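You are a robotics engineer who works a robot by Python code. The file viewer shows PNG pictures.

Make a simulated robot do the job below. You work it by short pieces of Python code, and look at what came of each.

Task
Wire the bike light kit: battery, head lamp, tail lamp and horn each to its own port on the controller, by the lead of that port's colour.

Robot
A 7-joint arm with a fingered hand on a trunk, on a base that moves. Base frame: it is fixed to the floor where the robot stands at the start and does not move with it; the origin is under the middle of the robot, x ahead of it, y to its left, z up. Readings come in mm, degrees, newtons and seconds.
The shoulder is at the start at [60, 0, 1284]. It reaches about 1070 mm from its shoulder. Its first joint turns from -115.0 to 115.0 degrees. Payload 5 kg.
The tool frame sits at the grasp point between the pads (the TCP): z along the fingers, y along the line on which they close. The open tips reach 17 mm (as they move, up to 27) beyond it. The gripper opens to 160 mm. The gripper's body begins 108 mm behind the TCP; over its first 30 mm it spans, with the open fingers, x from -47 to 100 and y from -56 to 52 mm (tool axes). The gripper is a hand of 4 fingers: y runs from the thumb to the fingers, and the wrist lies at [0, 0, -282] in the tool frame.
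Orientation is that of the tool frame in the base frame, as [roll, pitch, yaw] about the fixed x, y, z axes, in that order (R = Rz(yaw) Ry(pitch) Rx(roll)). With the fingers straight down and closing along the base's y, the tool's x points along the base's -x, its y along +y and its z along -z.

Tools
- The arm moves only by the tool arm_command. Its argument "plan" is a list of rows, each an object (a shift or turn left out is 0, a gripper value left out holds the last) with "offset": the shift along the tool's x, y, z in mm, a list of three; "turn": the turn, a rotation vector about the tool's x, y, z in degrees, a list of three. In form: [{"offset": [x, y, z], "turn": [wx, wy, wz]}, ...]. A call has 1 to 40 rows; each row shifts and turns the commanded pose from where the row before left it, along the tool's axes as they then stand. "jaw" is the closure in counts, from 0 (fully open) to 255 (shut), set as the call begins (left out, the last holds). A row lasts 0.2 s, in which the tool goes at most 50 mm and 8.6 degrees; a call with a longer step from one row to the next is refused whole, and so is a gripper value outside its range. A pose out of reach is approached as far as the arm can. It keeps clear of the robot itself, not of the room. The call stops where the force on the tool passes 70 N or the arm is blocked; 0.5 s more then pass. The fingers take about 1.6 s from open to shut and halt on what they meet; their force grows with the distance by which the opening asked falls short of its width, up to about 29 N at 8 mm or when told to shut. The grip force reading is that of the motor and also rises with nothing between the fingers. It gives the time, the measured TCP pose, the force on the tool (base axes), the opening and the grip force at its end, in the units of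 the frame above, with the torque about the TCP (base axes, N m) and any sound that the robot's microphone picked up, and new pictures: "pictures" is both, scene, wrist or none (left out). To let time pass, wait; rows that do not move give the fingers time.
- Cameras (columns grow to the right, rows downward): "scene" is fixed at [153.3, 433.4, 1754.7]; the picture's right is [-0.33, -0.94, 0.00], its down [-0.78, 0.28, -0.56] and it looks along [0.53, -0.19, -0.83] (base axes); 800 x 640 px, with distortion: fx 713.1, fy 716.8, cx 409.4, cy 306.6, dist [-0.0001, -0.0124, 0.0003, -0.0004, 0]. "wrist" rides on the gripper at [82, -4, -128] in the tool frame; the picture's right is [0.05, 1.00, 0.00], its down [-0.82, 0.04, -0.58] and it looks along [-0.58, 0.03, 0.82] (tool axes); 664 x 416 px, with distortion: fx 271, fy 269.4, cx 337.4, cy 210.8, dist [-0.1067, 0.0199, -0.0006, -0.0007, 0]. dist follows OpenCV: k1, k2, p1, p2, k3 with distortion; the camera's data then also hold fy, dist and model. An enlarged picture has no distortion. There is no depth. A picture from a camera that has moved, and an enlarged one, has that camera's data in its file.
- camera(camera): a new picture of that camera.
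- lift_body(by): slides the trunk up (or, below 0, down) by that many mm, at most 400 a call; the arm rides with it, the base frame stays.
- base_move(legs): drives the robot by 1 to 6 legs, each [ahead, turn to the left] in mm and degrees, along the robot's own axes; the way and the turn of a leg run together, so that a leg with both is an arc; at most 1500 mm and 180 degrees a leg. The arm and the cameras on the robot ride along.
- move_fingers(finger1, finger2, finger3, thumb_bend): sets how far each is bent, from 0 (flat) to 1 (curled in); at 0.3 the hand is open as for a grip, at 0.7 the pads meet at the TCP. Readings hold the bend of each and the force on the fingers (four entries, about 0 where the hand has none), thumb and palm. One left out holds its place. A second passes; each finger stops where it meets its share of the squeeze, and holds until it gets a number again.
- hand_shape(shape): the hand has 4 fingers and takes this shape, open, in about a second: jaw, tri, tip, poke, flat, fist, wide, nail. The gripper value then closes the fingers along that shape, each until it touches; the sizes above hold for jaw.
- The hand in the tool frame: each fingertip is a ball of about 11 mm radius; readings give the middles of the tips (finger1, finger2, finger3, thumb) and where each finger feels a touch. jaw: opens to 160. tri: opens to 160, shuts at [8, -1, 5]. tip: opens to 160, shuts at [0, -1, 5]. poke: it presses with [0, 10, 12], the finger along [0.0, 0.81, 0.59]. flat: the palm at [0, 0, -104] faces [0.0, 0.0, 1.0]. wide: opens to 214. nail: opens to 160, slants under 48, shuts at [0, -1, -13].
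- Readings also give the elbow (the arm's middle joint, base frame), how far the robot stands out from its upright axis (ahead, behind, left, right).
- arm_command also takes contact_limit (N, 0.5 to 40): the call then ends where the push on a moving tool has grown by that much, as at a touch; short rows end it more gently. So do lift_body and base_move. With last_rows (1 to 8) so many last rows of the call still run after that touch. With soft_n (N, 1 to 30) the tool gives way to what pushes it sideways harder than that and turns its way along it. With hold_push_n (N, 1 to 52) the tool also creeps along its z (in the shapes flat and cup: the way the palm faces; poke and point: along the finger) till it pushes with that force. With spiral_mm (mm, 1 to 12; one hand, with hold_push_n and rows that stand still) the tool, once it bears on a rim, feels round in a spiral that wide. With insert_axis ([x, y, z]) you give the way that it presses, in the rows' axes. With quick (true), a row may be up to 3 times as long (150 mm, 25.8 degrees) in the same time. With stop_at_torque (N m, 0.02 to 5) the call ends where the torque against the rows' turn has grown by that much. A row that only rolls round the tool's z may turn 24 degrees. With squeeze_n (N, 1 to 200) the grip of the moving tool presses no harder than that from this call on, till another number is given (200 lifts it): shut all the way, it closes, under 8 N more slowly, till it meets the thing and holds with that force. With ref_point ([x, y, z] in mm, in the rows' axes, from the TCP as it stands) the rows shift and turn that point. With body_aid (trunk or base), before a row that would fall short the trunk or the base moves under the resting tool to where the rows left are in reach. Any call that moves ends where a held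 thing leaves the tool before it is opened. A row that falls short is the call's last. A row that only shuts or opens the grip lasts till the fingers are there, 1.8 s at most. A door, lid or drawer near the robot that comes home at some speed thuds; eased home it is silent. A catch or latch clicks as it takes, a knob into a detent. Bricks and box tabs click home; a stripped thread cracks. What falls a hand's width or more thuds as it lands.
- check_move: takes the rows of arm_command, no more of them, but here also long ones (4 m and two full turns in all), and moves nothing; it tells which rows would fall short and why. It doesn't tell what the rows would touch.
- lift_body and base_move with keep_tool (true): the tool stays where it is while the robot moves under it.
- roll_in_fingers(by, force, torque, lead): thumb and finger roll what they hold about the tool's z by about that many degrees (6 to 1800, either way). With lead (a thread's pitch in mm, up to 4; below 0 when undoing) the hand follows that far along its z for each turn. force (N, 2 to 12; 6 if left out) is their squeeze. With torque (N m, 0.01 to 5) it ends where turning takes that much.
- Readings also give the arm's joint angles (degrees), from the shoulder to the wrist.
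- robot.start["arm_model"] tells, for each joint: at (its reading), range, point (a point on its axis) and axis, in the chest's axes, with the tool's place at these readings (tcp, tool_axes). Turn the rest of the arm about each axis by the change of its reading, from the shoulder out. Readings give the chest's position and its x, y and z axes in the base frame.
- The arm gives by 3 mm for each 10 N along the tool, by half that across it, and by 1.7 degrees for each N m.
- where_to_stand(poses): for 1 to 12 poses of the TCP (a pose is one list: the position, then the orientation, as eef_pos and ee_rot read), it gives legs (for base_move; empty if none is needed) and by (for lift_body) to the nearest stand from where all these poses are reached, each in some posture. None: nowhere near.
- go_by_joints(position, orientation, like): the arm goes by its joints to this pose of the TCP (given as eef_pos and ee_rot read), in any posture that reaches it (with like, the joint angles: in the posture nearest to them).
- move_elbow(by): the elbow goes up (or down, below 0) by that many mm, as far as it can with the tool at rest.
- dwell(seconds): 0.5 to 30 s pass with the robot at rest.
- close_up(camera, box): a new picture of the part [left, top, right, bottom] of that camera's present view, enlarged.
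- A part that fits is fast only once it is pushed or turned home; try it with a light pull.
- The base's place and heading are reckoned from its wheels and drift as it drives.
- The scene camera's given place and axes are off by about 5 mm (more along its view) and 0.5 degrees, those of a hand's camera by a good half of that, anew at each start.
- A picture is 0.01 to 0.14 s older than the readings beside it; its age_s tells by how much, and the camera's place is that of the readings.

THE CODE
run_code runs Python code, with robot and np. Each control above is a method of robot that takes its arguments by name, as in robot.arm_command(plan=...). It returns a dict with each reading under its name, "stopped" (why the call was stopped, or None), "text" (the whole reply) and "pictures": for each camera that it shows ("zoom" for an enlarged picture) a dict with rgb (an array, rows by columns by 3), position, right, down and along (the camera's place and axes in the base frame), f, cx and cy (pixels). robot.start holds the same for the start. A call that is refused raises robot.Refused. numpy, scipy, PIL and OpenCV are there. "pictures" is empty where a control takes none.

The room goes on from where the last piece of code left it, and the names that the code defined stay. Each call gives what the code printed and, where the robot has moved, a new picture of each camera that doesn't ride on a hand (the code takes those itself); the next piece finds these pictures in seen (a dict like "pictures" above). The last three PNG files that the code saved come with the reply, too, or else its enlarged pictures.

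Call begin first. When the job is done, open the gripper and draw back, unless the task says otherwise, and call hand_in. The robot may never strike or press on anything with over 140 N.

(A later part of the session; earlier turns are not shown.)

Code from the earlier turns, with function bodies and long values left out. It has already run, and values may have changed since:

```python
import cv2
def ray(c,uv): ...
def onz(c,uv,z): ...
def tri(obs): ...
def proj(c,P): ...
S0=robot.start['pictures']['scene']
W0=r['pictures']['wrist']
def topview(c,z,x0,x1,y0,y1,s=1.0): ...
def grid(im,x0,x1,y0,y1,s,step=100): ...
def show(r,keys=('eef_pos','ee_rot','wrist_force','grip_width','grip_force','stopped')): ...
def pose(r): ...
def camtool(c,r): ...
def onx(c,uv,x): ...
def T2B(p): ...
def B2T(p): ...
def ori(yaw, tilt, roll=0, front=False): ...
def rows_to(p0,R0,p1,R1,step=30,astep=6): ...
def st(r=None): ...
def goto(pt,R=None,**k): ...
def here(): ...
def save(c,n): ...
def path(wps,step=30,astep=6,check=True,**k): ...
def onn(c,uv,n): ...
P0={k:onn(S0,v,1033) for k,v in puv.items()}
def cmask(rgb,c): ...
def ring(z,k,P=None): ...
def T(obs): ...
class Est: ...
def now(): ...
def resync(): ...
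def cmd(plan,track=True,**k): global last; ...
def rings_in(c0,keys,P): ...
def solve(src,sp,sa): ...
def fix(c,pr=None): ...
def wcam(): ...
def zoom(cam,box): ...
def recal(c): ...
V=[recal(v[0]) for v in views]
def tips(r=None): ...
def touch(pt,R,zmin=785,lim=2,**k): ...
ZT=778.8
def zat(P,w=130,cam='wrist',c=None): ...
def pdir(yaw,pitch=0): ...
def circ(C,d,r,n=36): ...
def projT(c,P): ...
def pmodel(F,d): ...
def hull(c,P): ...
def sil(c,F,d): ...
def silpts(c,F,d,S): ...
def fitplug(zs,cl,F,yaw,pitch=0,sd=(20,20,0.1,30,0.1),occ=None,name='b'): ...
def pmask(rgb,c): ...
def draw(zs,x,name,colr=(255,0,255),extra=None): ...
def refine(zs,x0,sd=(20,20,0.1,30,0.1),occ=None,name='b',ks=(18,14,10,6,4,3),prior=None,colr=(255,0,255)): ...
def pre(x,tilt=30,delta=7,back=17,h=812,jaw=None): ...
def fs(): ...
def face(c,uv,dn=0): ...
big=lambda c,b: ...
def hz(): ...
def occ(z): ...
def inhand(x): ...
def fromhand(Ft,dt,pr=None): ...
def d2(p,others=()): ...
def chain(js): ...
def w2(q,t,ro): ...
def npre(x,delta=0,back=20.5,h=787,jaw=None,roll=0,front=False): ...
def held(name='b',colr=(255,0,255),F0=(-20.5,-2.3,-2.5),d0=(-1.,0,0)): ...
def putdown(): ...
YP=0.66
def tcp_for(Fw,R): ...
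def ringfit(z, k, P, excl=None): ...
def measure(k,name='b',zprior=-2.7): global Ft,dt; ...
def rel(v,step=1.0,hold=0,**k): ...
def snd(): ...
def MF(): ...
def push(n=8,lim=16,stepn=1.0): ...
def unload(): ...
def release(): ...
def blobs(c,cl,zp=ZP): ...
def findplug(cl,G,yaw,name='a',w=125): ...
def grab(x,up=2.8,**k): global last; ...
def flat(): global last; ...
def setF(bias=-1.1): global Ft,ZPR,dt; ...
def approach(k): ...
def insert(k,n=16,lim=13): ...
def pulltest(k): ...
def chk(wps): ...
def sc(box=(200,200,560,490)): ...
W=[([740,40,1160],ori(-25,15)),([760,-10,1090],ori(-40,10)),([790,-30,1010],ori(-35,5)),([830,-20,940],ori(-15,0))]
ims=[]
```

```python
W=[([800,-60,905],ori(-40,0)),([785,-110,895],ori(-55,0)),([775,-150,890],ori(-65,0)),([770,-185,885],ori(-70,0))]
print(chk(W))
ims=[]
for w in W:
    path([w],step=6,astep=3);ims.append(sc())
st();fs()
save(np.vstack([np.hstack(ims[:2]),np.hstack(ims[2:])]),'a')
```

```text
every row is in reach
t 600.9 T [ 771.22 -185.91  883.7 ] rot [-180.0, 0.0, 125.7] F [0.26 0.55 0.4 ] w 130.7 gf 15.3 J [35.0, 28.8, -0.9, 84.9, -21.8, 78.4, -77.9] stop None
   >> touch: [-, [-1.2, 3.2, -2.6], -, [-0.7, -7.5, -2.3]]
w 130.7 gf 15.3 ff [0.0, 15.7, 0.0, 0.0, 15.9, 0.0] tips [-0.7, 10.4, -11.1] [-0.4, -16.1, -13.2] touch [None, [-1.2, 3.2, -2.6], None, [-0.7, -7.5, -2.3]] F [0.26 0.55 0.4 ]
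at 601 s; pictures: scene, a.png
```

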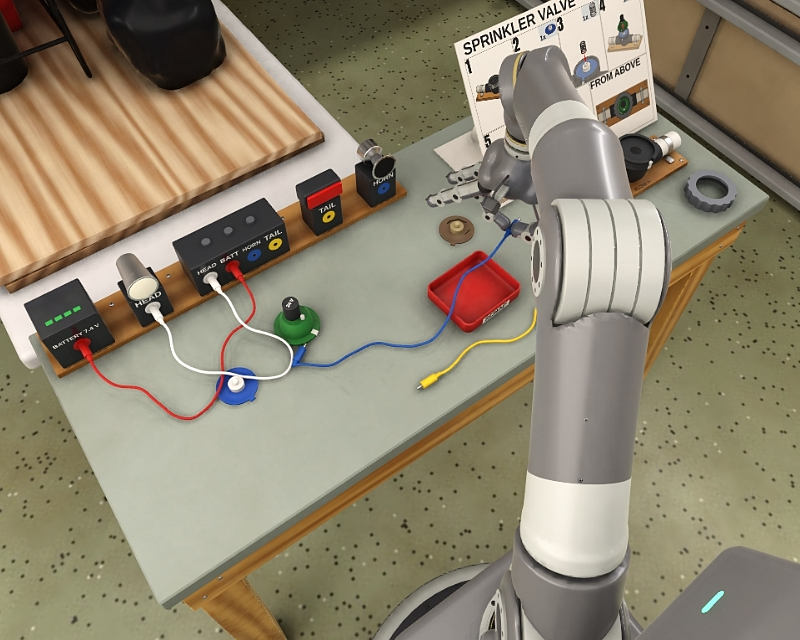

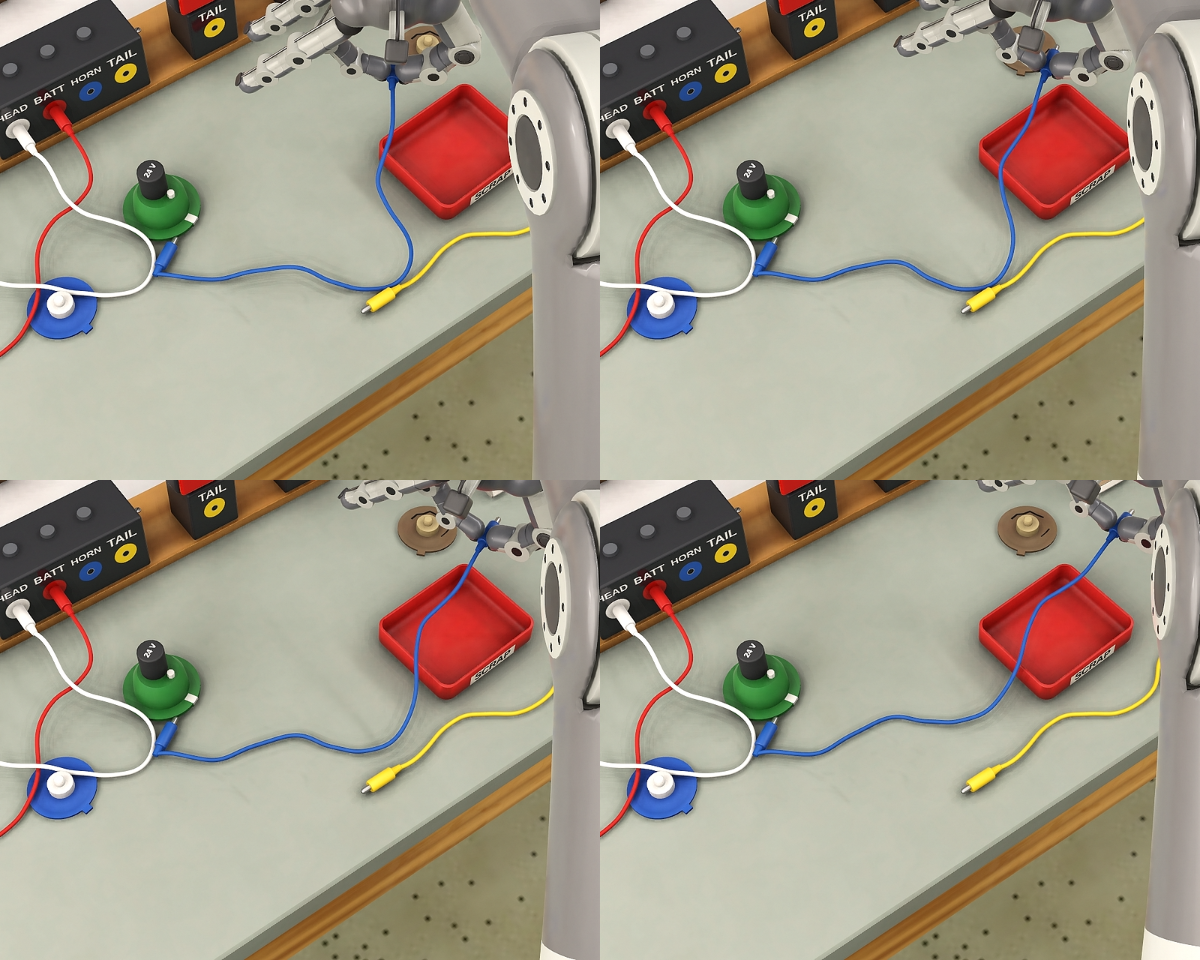

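```python
W=[([735,-215,905],ori(-85,0)),([700,-245,910],ori(-95,0)),([680,-275,910],ori(-98,0)),([670,-300,910],ori(-98,0))]
print(chk(W))
ims=[]
for w in W:
    path([w],step=5,astep=3);ims.append(sc())
st();fs()
save(np.vstack([np.hstack(ims[:2]),np.hstack(ims[2:])]),'a')
```

```text
every row is in reach
t 609.8 T [ 670.53 -300.42  911.1 ] rot [179.8, 0.0, 97.6] F [ 0.89 -0.15  0.1 ] w 130.7 gf 15.6 J [43.8, 28.4, -9.2, 81.9, -19.0, 82.8, -69.2] stop None
   >> touch: [-, [-1.0, 2.9, -2.4], -, [-0.8, -7.7, -3.0]]
w 130.7 gf 15.6 ff [0.0, 15.7, 0.1, 0.0, 15.9, 0.0] tips [-0.7, 10.4, -11.1] [-0.4, -16.1, -13.2] touch [None, [-1.0, 2.9, -2.4], None, [-0.8, -7.7, -3.0]] F [ 0.89 -0.15  0.1 ]
at 610 s; pictures: scene, a.png
```

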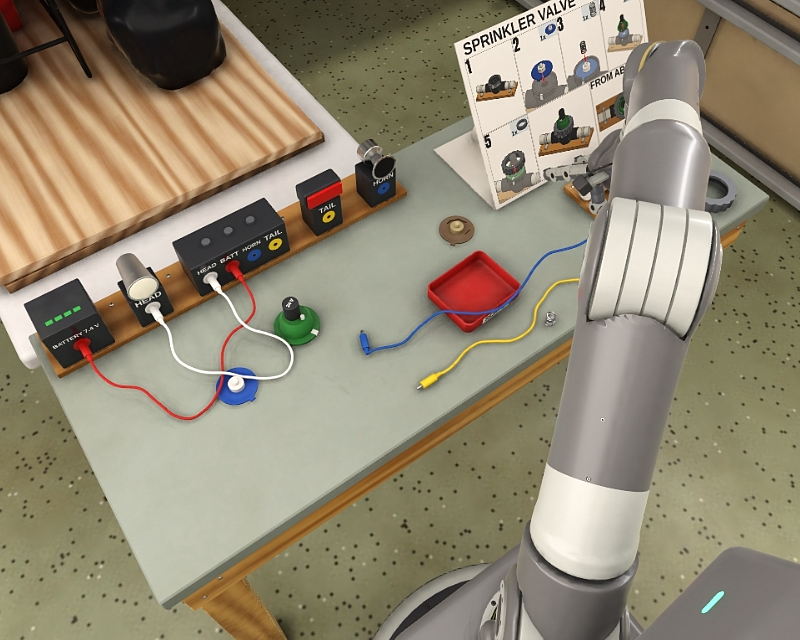

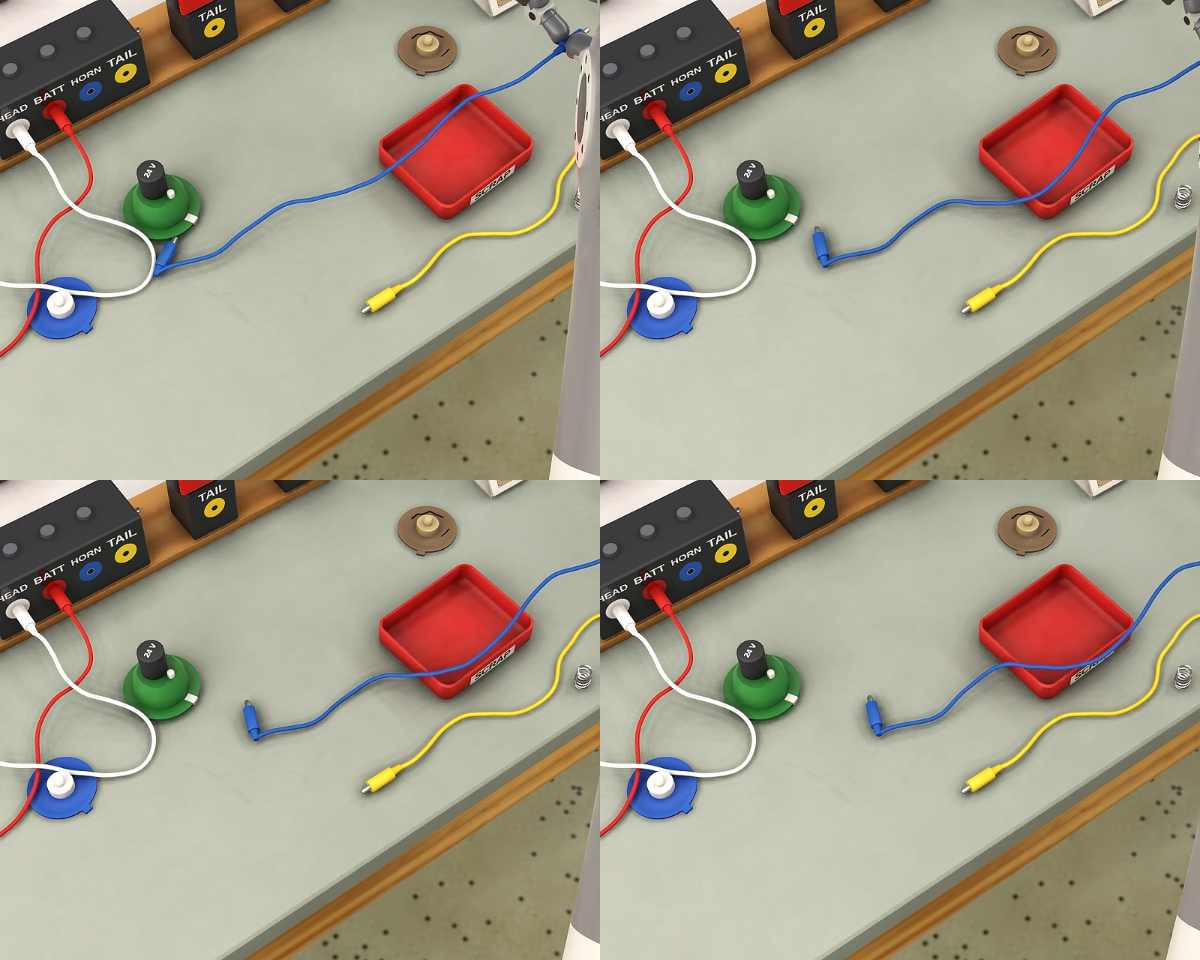

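```python
W=[([600,-250,980],ori(-115,0)),([540,-215,1000],ori(-125,0)),([505,-205,1000],ori(-130,0)),([480,-205,1000],ori(-132,0))]
print(chk(W))
ims=[]
for w in W:
    path([w],step=5,astep=3);ims.append(sc())
st();fs()
save(np.vstack([np.hstack(ims[:2]),np.hstack(ims[2:])]),'a')
```

```text
every row is in reach
t 621.7 T [ 479.65 -203.38  998.5 ] rot [180.0, -0.2, 63.8] F [0.15 0.17 0.5 ] w 130.7 gf 16.1 J [43.3, -2.1, -18.4, 108.7, -25.9, 87.1, -44.9] stop None
   >> touch: [-, [-0.7, 3.3, -3.1], -, [-1.4, -6.9, -3.8]]
w 130.7 gf 16.1 ff [0.0, 15.8, 0.0, 0.0, 15.9, 0.1] tips [-0.7, 10.4, -11.1] [-0.4, -16.1, -13.2] touch [None, [-0.7, 3.3, -3.1], None, [-1.4, -6.9, -3.8]] F [0.15 0.17 0.5 ]
at 622 s; pictures: scene, a.png
```

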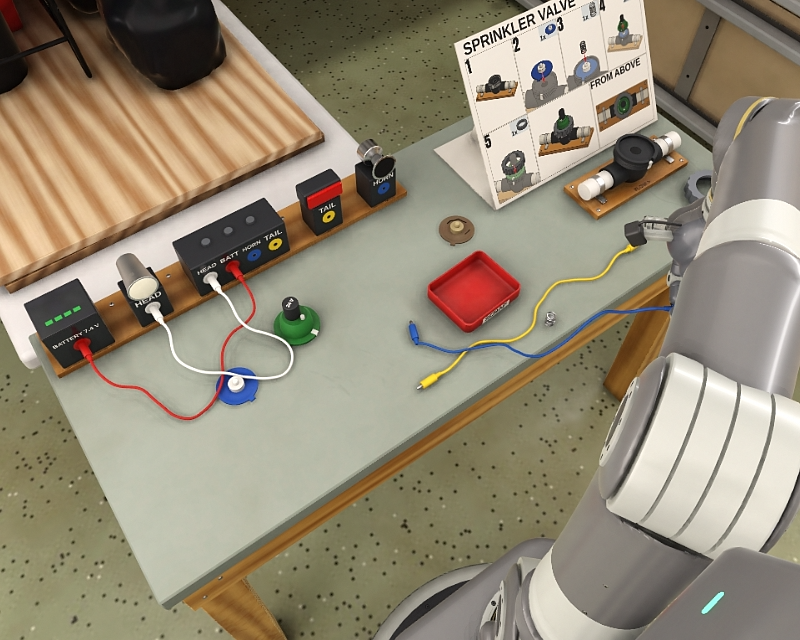

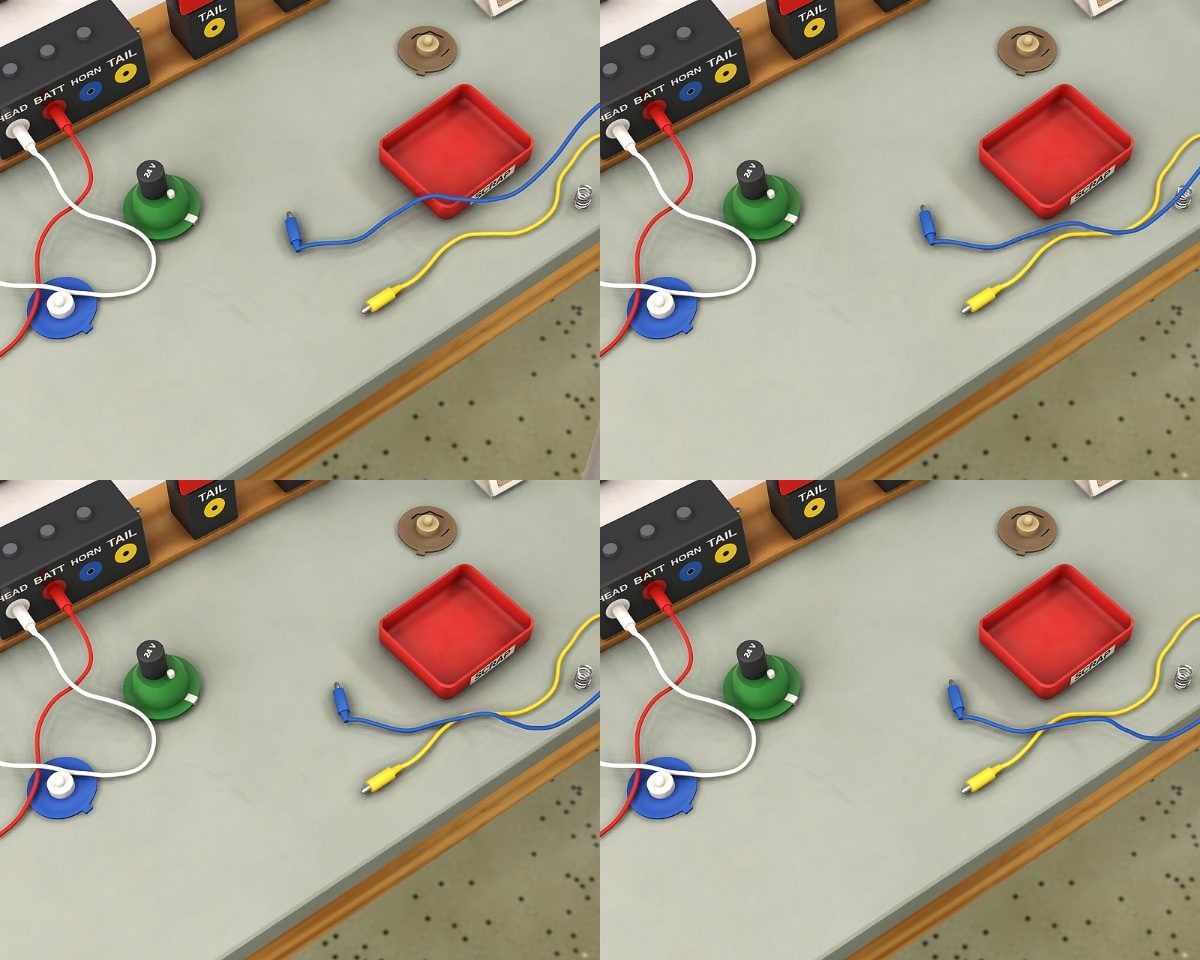

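```python
BL=B2T(onz(S0,(497,209),ZT));print('sign BL',BL,'BR',B2T(onz(S0,(657,121),ZT)),'foot back',B2T(onz(S0,(433,150),ZT)))
print('wrist BL',B2T(onz(V[0],(75,27),ZT)),'back',B2T(onz(V[0],(172,186),ZT)))
def ont(c,uv,t):
    o,v=ray(c,uv);o=B2T(o);v=B2T(v);return o+v*(t-o[1])/v[1]
print('TL',ont(S0,(454,43),BL[1]),'edge in wrist',ont(V[0],(30,414),BL[1]))
print('TL tri',*T([(S0,(454,43)),(recal(W0),(425,415))]))
save(zoom('scene',[400,0,700,240]),'a')
```

```text
sign BL [ 889.63 -260.67  778.8 ] BR [ 886.42 -671.97  778.8 ] foot back [1079.37 -255.24  778.8 ]
wrist BL [ 883.07 -266.01  778.8 ] back [1067.05 -270.95  778.8 ]
TL [1041.16 -260.67 1037.91] edge in wrist [1016.42 -260.67 1012.76]
TL tri [1071.98 -281.12  997.01] [12.46 12.46]
at 622 s; pictures: a.png
```

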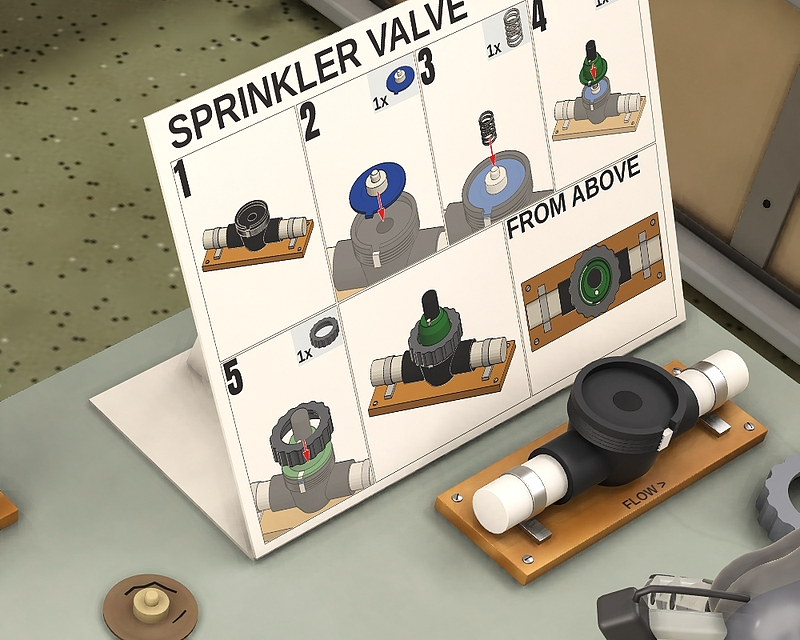

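```python
R=ori(YP,0,2);P0['horn']=np.array([1007.3,-101.2,827.3])
W=[([600,-215,1050],ori(-105,0)),([740,-190,1040],ori(-65,0)),([860,-130,970],ori(-25,0)),([925,-101,890],R)]
print(chk(W+[(tcp_for(P0['horn'],R),R)]))
ims=[]
for w in W:
    path([w],step=8,astep=3);ims.append(sc())
st();fs()
save(np.vstack([np.hstack(ims[:2]),np.hstack(ims[2:])]),'a')
last=robot.move_fingers(finger3=0.5);last=robot.dwell(seconds=2);print(last['fingertips'],last['bend']);fs()
save(wcam(),'b')
```

```text
every row is in reach
t 637.4 T [ 926.66 -102.28  887.4 ] rot [178.1, -0.1, -163.7] F [ 0.44 -1.37 -0.2 ] w 130.7 gf 15.6 J [27.8, 46.1, 9.7, 55.4, -34.2, 95.5, -139.2] stop None
   >> touch: [-, [-0.9, 3.0, -2.6], -, [-1.2, -7.1, -3.0]]
w 130.7 gf 15.6 ff [0.1, 15.8, 0.0, 0.1, 16.0, 0.0] tips [-0.7, 10.4, -11.1] [-0.4, -16.1, -13.2] touch [None, [-0.9, 3.0, -2.6], None, [-1.2, -7.1, -3.0]] F [ 0.44 -1.37 -0.2 ]
[[30.0, 126.3, -16.8], [-0.7, 10.4, -11.1], [-29.4, 96.4, 4.8], [-0.4, -16.1, -13.2]] [0.0, 0.74, 0.25, 0.6]
w 131.6 gf 15.7 ff [0.0, 15.8, 0.0, 0.0, 16.0, 0.1] tips [-0.7, 10.4, -11.1] [-0.4, -16.1, -13.2] touch [None, [-0.9, 2.5, -3.2], None, [-0.9, -6.8, -2.6]] F [-0.17  0.15 -0.2 ]
at 641 s; pictures: scene, a.png, b.png
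```

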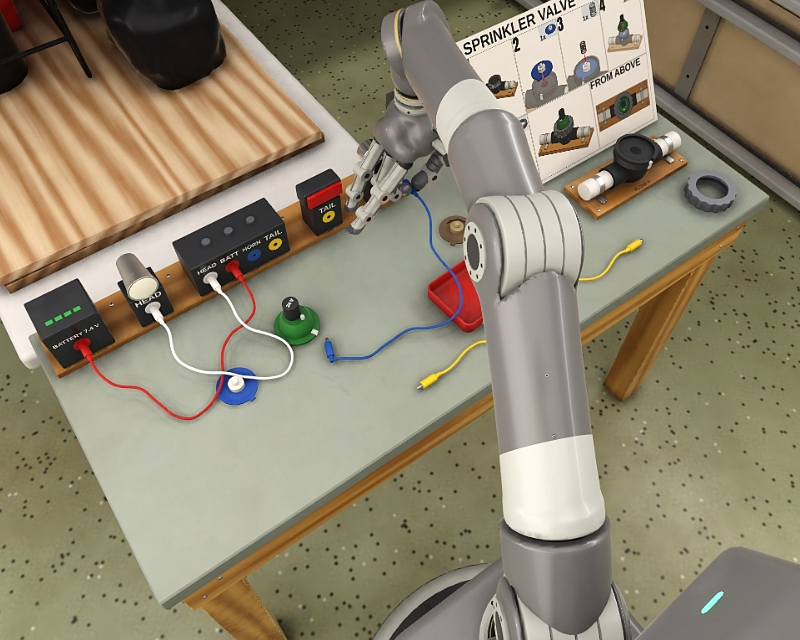

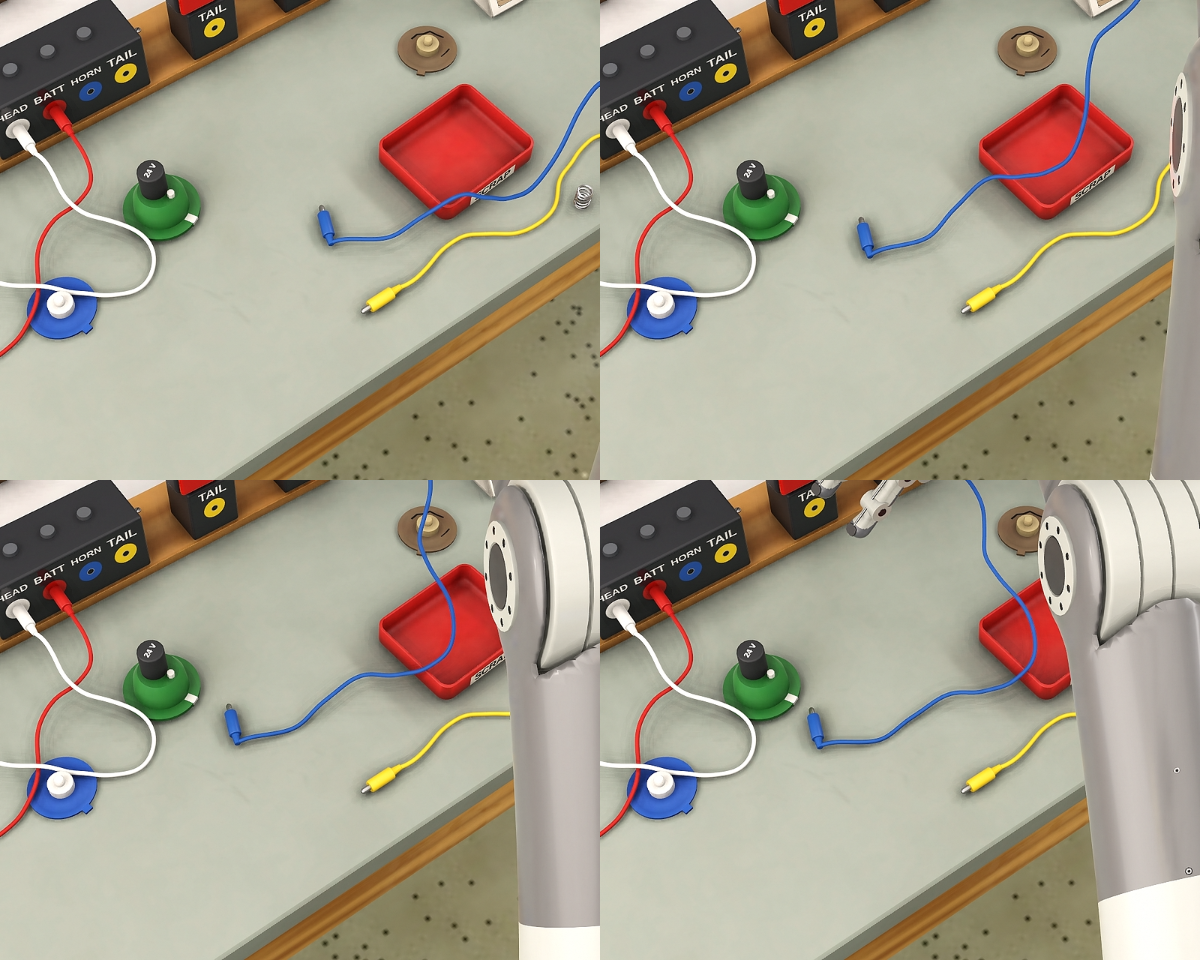

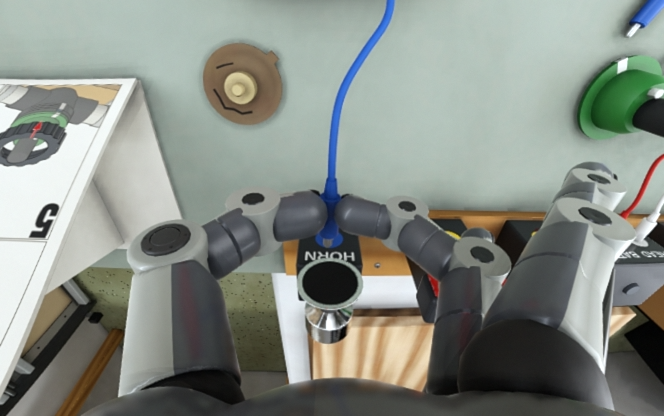

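```python
for i in range(5):
    last=robot.dwell(seconds=1.5);print(last['fingertips'][2],last['bend'],last['finger forces'])
    if last['bend'][2]>0.48: break
c=wcam();save(c,'a')
save(zat(here()+[20,40,20],w=150,cam='scene'),'b')
```

```text
[-29.4, 96.4, 4.8] [0.0, 0.74, 0.25, 0.6] [0.0, 15.8, 0.0, 0.0, 16.0, 0.0]
[-29.4, 96.4, 4.8] [0.0, 0.74, 0.25, 0.6] [0.1, 15.9, 0.1, 0.0, 16.0, 0.1]
[-29.4, 96.4, 4.8] [0.0, 0.74, 0.25, 0.6] [0.0, 15.8, 0.1, 0.0, 16.1, 0.0]
[-29.4, 96.4, 4.8] [0.0, 0.74, 0.25, 0.6] [0.1, 15.8, 0.1, 0.0, 16.1, 0.0]
[-29.4, 96.4, 4.8] [0.0, 0.74, 0.25, 0.6] [0.0, 15.7, 0.0, 0.0, 16.0, 0.0]
at 648 s; pictures: scene, a.png, b.png
```

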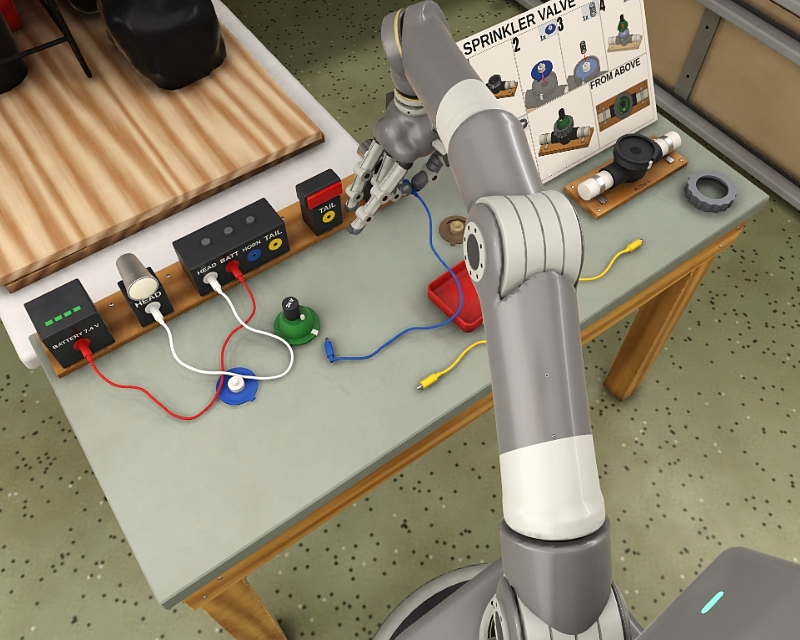

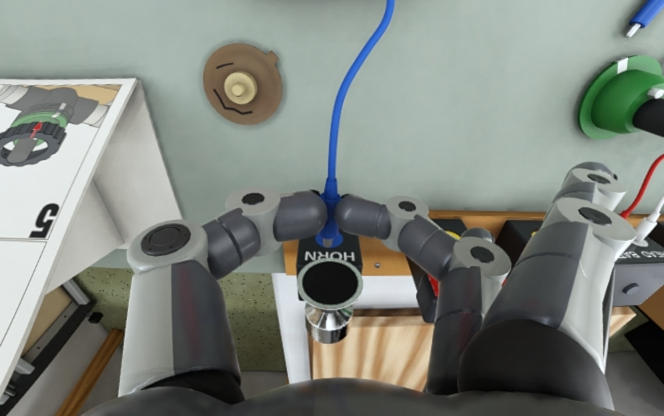

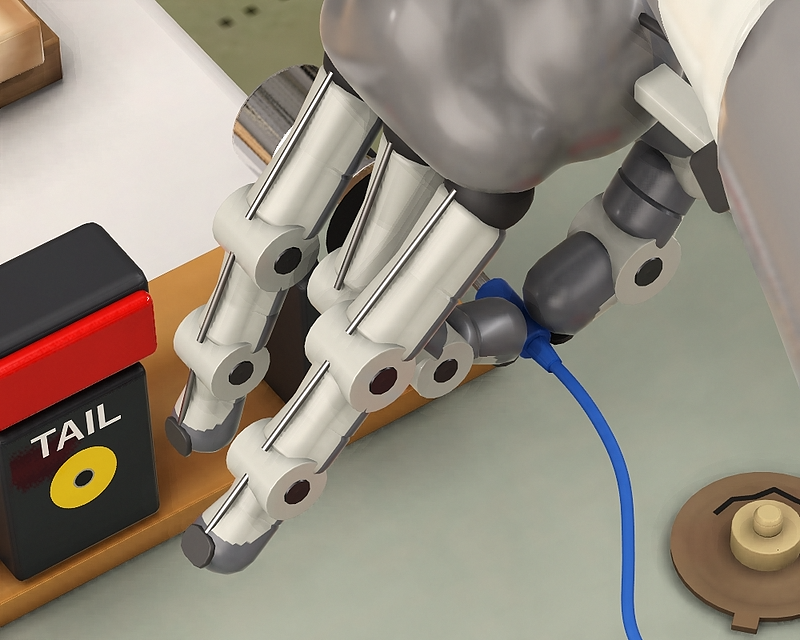

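```python
for i in range(4):
    last=robot.move_fingers(finger3=0.5);print(last['fingertips'][2],last['bend'],last['finger forces'],snd())
    last=robot.dwell(seconds=1.5);print('  ',last['fingertips'][2],last['bend'])
    if last['bend'][2]>0.46: break
c=wcam();save(c,'a')
save(zat(here()+[20,40,20],w=150,cam='scene'),'b')
```

```text
[-30.1, 79.2, 9.6] [0.0, 0.74, 0.35, 0.6] [0.1, 15.8, 0.1, 0.0, 15.9, 0.0] ['mean force: [-0.04, 0.29, -0.17]']
   [-29.9, 77.6, 10.3] [0.0, 0.74, 0.36, 0.6]
[-30.1, 70.6, 10.0] [0.0, 0.74, 0.4, 0.6] [0.1, 15.8, 0.0, 0.0, 16.0, 0.0] ['mean force: [-0.16, -0.21, -0.13]']
   [-29.8, 69.1, 10.4] [0.0, 0.74, 0.4, 0.6]
[-30.0, 62.2, 9.1] [0.0, 0.74, 0.44, 0.6] [0.0, 15.8, 0.1, 0.1, 16.0, 0.0] ['mean force: [-0.25, -0.18, -0.04]']
   [-30.0, 62.2, 9.1] [0.0, 0.74, 0.44, 0.6]
[-30.0, 53.0, 6.8] [0.0, 0.74, 0.48, 0.6] [0.0, 15.8, 0.1, 0.0, 16.1, 0.0] ['mean force: [0.13, -0.04, -0.31]']
   [-30.0, 53.0, 6.8] [0.0, 0.74, 0.49, 0.6]
at 658 s; pictures: scene, a.png, b.png
```

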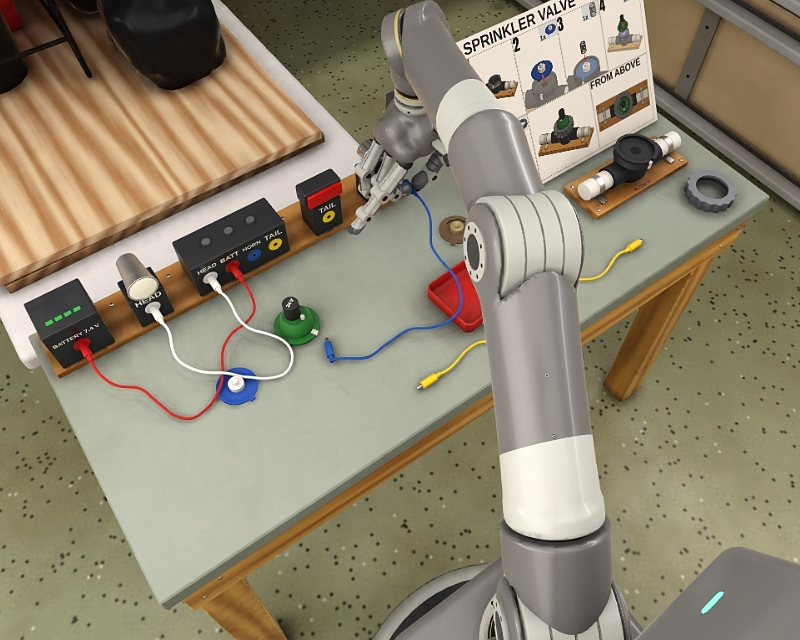

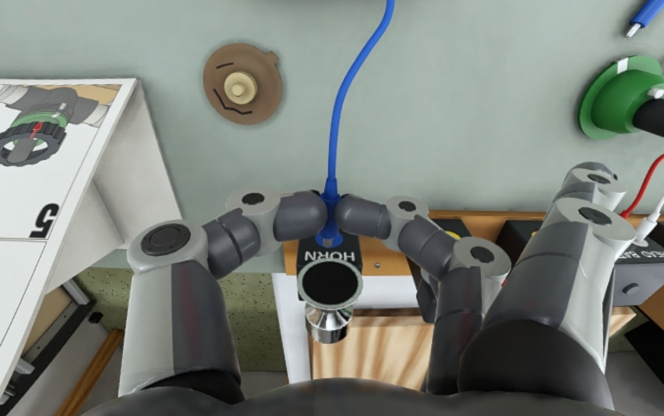

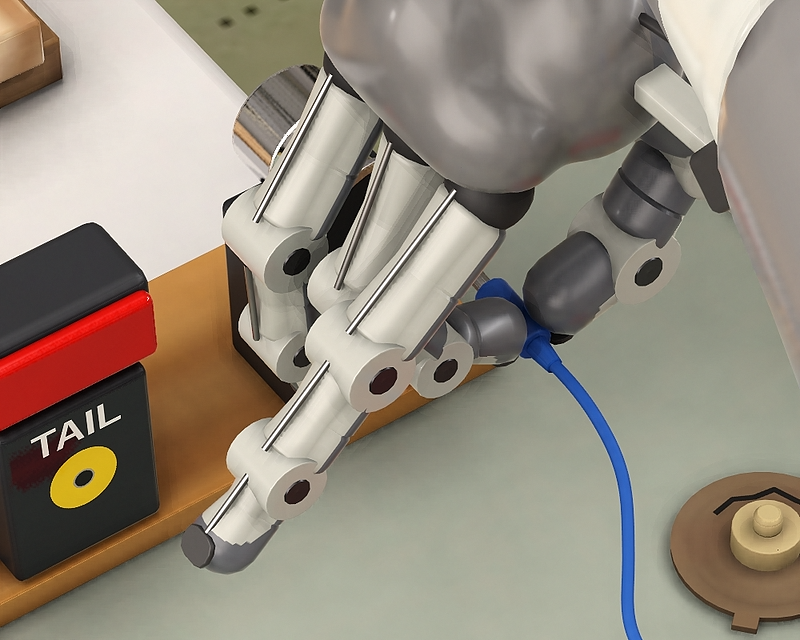

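```python
zs_=zat(here()+[20,40,20],w=150,cam='scene');Cs=camtool(zs_,last)
print('f1 PIP',onx(Cs,(383,380),43),'f1 DIP',onx(Cs,(297,491),42),'f2 DIP',onx(Cs,(444,370),12),'f3 PIP',onx(Cs,(296,261),-17),'f3 DIP',onx(Cs,(303,357),-18))
last=robot.move_fingers(finger3=0.55);last=robot.dwell(seconds=1.5);print(last['fingertips'][2],last['bend'])
R=ori(YP,0,4)
goto(tcp_for(P0['horn']+[-45,0,0],R),R,step=8,contact_limit=3);st();fs()
save(wcam(),'b')
save(zat(here()+[30,40,20],w=150,cam='scene'),'c')
gap,err,rad=measure('horn','a',ZPR)
```

```text
f1 PIP [ 43.    89.39 -73.62] f1 DIP [ 42.   118.28 -44.76] f2 DIP [ 12.    46.14 -25.9 ] f3 PIP [-17.    78.74 -64.92] f3 DIP [-18.    76.55 -23.39]
[-29.9, 40.6, 6.8] [0.0, 0.74, 0.55, 0.6]
t 663.1 T [ 942.44 -101.23  824.4 ] rot [176.0, 0.1, -163.9] F [-0.59  0.48  0.1 ] w 131.6 gf 15.7 J [28.4, 51.9, 10.7, 54.6, -31.3, 90.1, -137.1] stop None
   >> touch: [-, [-0.9, 2.8, -2.8], -, [-1.2, -7.0, -3.5]]
w 131.6 gf 15.7 ff [0.0, 15.9, 0.1, 0.1, 16.0, 0.1] tips [-0.7, 10.4, -11.1] [-0.4, -16.1, -13.2] touch [None, [-0.9, 2.8, -2.8], None, [-1.2, -7.0, -3.5]] F [-0.59  0.48  0.1 ]
refined front [ 964.21 -103.67  826.02] yaw -0.6 pitch 0.1 med err 0.54 n 40
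in hand [-21.9   -2.44  -1.58] [-1.0, -0.015, -0.001] plug yaw,pitch [-0.58  0.09]
ring [1006.99 -101.55  826.52] rad 12.63 n 91 e 0.01 gap 33.7 err [-0.02  1.82  0.65]
at 663 s; pictures: scene, b.png, c.png, a.png
```

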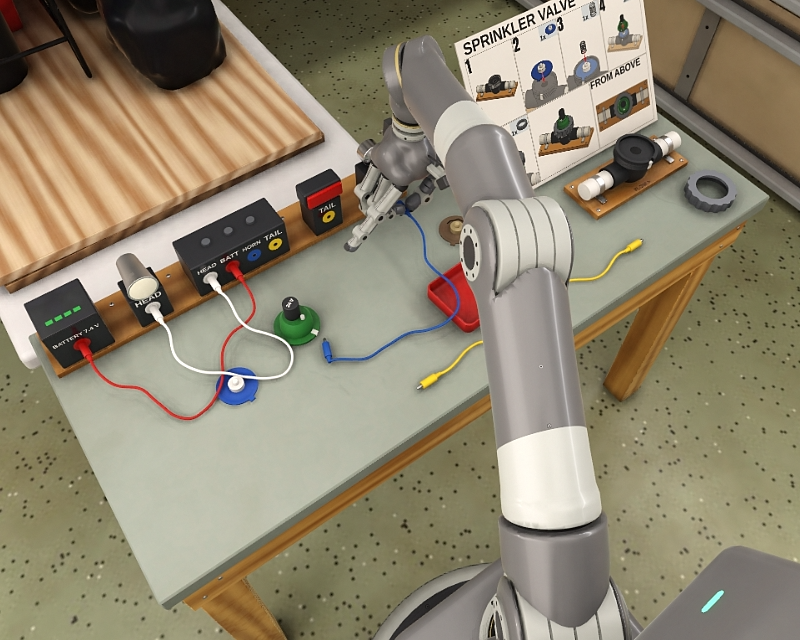

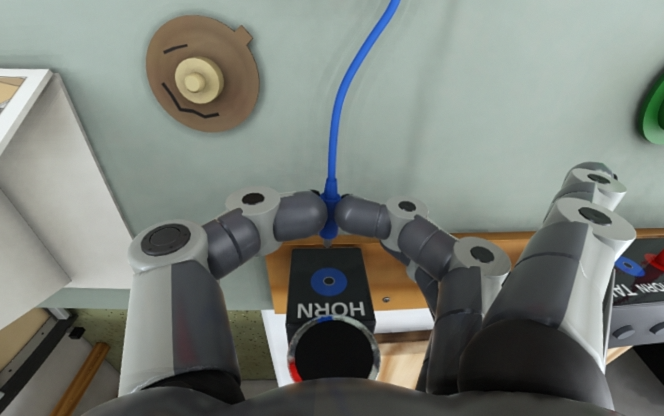

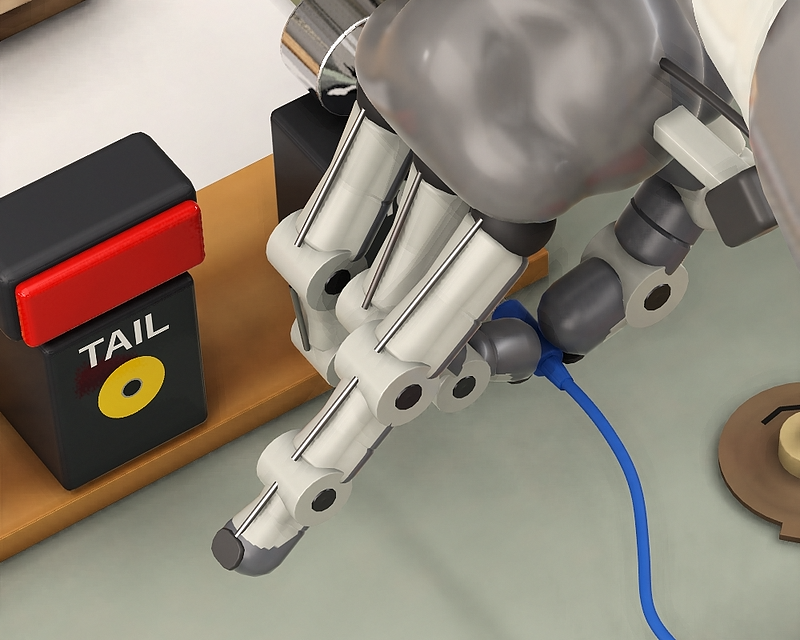

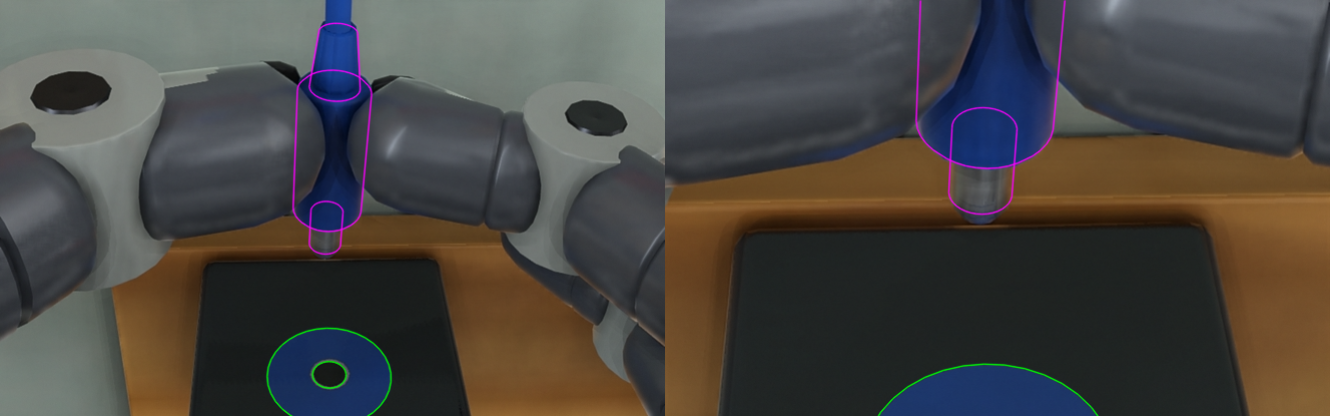

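```python
ZPR=-2.4
print(approach('horn'));print(last.get('touch'))
assert last['finger forces'][2]<0.5
ok,g=insert('horn');print(ok,g)
```

```text
refined front [ 964.59 -103.66  825.64] yaw -0.6 pitch 0.1 med err 0.49 n 40
in hand [-21.27  -2.45  -2.4 ] [-1.0, -0.016, -0.002] plug yaw,pitch [-0.63  0.14]
ring [1006.98 -101.55  826.53] rad 12.63 n 91 e 0.01 gap 34.3 err [-0.02  1.89 -0.16]
refined front [ 985.43 -100.    828.22] yaw -0.7 pitch 0.1 med err 0.81 n 40
in hand [-21.37  -2.47  -2.4 ] [-1.0, -0.017, -0.002] plug yaw,pitch [-0.67  0.14]
ring [1007.04 -100.09  825.79] rad 12.62 n 108 e 0.01 gap 12.9 err [ 0.   -0.12 -2.79]
refined front [ 996.09 -100.76  825.13] yaw -0.8 pitch 0.0 med err 0.82 n 39
in hand [-21.38  -2.49  -2.4 ] [-1.0, -0.017, -0.002] plug yaw,pitch [-0.79  0.04]
ring [1006.55 -100.42  826.22] rad 12.68 n 89 e 0.01 gap 1.8 err [-0.01  0.48  0.7 ]
w 131.6 gf 15.8 ff [0.0, 15.8, 0.0, 0.1, 16.0, 0.0] tips [-0.7, 10.4, -11.1] [-0.4, -16.1, -13.2] touch [None, [-0.8, 3.1, -3.1], None, [-1.4, -7.3, -3.4]] F [-0.54  0.67 -1.3 ]
refined front [ 995.64 -101.86  826.12] yaw -0.7 pitch 0.2 med err 0.77 n 39
in hand [-21.4   -2.49  -2.4 ] [-1.0, -0.018, -0.002] plug yaw,pitch [-0.71  0.15]
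ring [1007.04 -102.09  826.98] rad 12.63 n 90 e 0.02 gap 2.7 err [ 0.   -0.12  0.51]
(np.float64(2.680351793199409), array([ 0.  , -0.12,  0.51]))
[None, [-0.8, 3.5, -2.3], None, [-0.9, -7.0, -2.6]]
0 [975.62 -97.84 824.7 ] F [-0.16 -0.03 -0.34] [0.1, 15.7, 0.1, 0.0, 16.0, 0.0] []
1 [977.12 -96.6  824.8 ] F [-0.03 -0.35 -0.05] [0.1, 15.7, 0.0, 0.0, 16.0, 0.0] []
2 [978.75 -97.79 823.9 ] F [-2.42 -0.35 -0.46] [0.0, 15.8, 0.0, 0.0, 16.8, 0.0] []
3 [980.33 -98.45 824.4 ] F [-3.44 -0.51 -0.21] [0.1, 15.9, 0.0, 0.0, 17.0, 0.1] []
4 [980.68 -97.61 824.7 ] F [-4.49 -1.62 -0.49] [0.1, 15.5, 0.0, 0.1, 17.5, 0.0] []
5 [980.77 -97.63 824.6 ] F [-6.81 -1.2   0.13] [0.0, 15.5, 0.1, 0.0, 17.6, 0.0] []
6 [981.64 -97.88 823.8 ] F [-8.76 -0.73  0.62] [0.0, 15.8, 0.0, 0.1, 17.1, 0.0] []
7 [981.87 -98.15 823.7 ] F [-9.59  0.54  0.78] [0.1, 16.3, 0.0, 0.1, 16.3, 0.0] []
8 [985.28 -97.87 822.7 ] F [-7.5   0.04 -0.26] [0.1, 16.1, 0.1, 0.1, 16.7, 0.0] []
9 [986.35 -99.21 824.1 ] F [-9.32  0.65  0.41] [0.1, 16.4, 0.0, 0.0, 16.2, 0.0] ['heard: snap']
10 [986.48 -99.14 824.1 ] F [-12.39   0.23   0.46] [0.0, 16.5, 0.1, 0.1, 16.5, 0.0] []
11 [987.01 -98.36 823.4 ] F [-13.08   0.23   0.87] [0.1, 16.8, 0.0, 0.0, 17.3, 0.0] []
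refined front [1007.57 -100.86  824.82] yaw -0.6 pitch 0.1 med err 0.82 n 39
in hand [-19.92  -2.46  -2.4 ] [-1.0, -0.014, -0.005] plug yaw,pitch [-0.64  0.14]
ring [1008.35 -100.92  824.49] rad 12.47 n 39 e 0.01 gap -7.6 err [-0.    0.19 -1.11]
w 131.7 gf 16.8 ff [0.1, 16.8, 0.0, 0.0, 17.3, 0.0] tips [-0.7, 10.4, -11.1] [-0.4, -16.1, -13.2] touch [None, [-2.7, 3.1, -2.5], None, [-1.1, -6.9, -2.9]] F [-12.61   0.24   0.6 ]
True -7.590523049879779
at 681 s; pictures: scene, a.png, b.png
```

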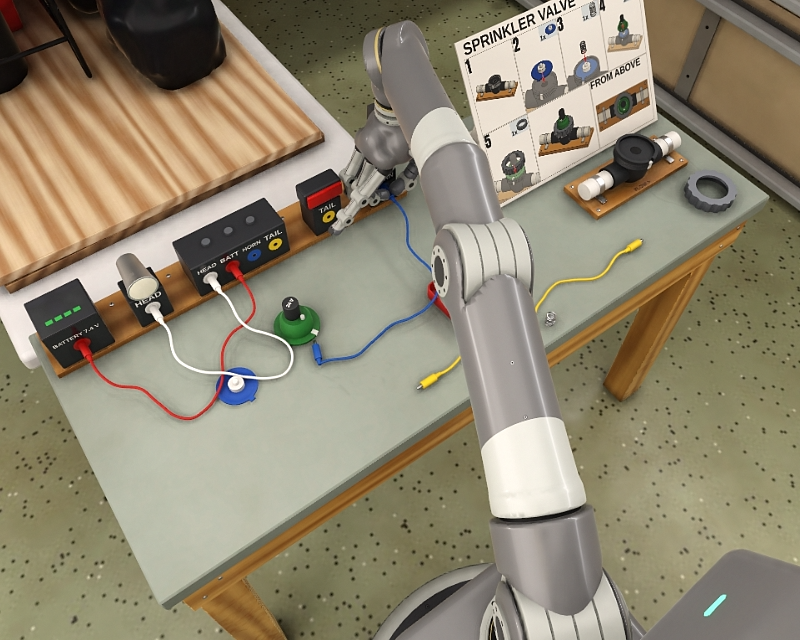

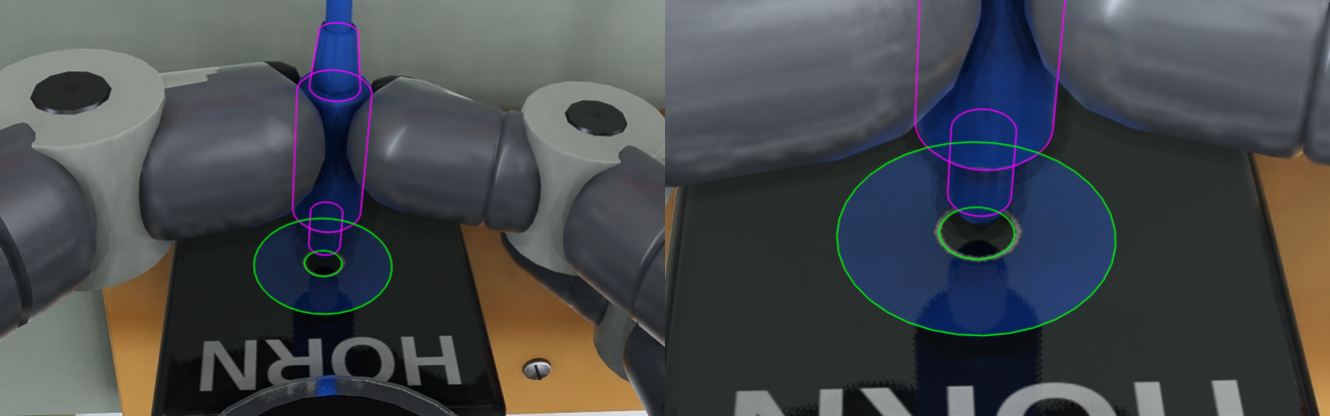

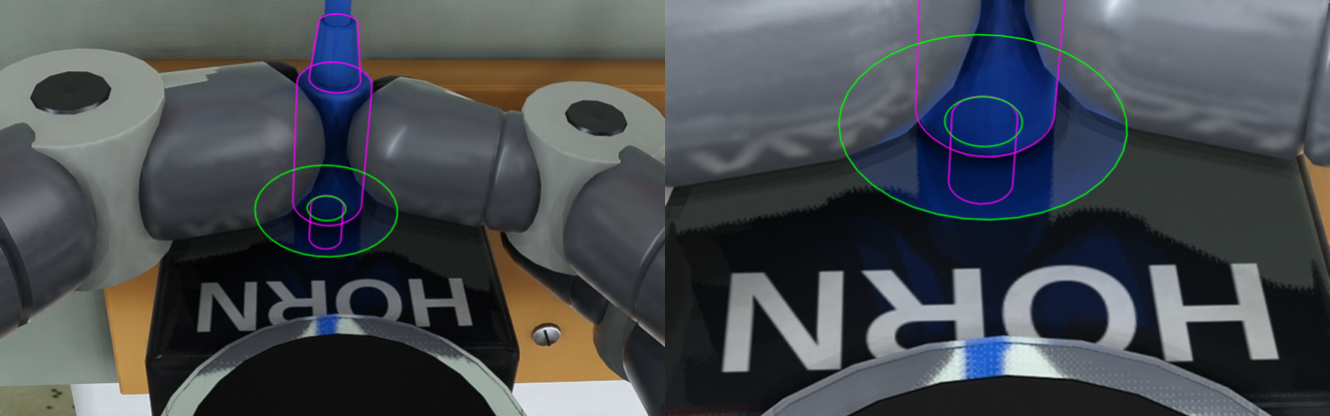

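```python
print(pulltest('horn'))
last=robot.move_fingers(finger2=0.55,thumb_bend=0.5);fs();print(last['fingertips'],snd())
last=robot.dwell(seconds=1.5);fs();print(last['fingertips'])
save(wcam(),'a')
```

```text
unloaded [ 4.78 -1.13 -0.3 ]
pull [ 6.81 -1.16 -0.4 ] []
refined front [1007.32 -101.8   827.21] yaw -0.8 pitch 0.5 med err 0.47 n 42
in hand [-20.5   -2.67  -2.4 ] [-1.0, -0.021, -0.008] plug yaw,pitch [-0.85  0.54]
ring [1008.83 -101.9   826.75] rad 12.42 n 39 e 0.02 gap -7.7 err [-0.   0.1 -0.3]
unloaded [-0.27 -0.39  0.04]
-7.6977229746022715
w 157.4 gf 0.1 ff [0.0, 0.0, 0.0, 0.1, 0.0, 0.0] tips [-0.4, 29.1, -1.0] [0.1, -41.8, -1.8] touch None F [0.01 0.41 0.  ]
[[30.0, 126.3, -16.8], [-0.4, 29.1, -1.0], [-29.9, 40.6, 6.8], [0.1, -41.8, -1.8]] ['mean force: [-0.38, -0.35, 0.19]']
w 168.2 gf 0.1 ff [0.0, 0.0, 0.0, 0.1, 0.0, 0.1] tips [0.3, 39.8, 6.7] [-0.1, -51.3, 4.7] touch None F [-0.33 -0.43 -0.2 ]
[[30.0, 126.3, -16.8], [0.3, 39.8, 6.7], [-29.9, 40.6, 6.8], [-0.1, -51.3, 4.7]]
at 694 s; pictures: scene, a.png
```

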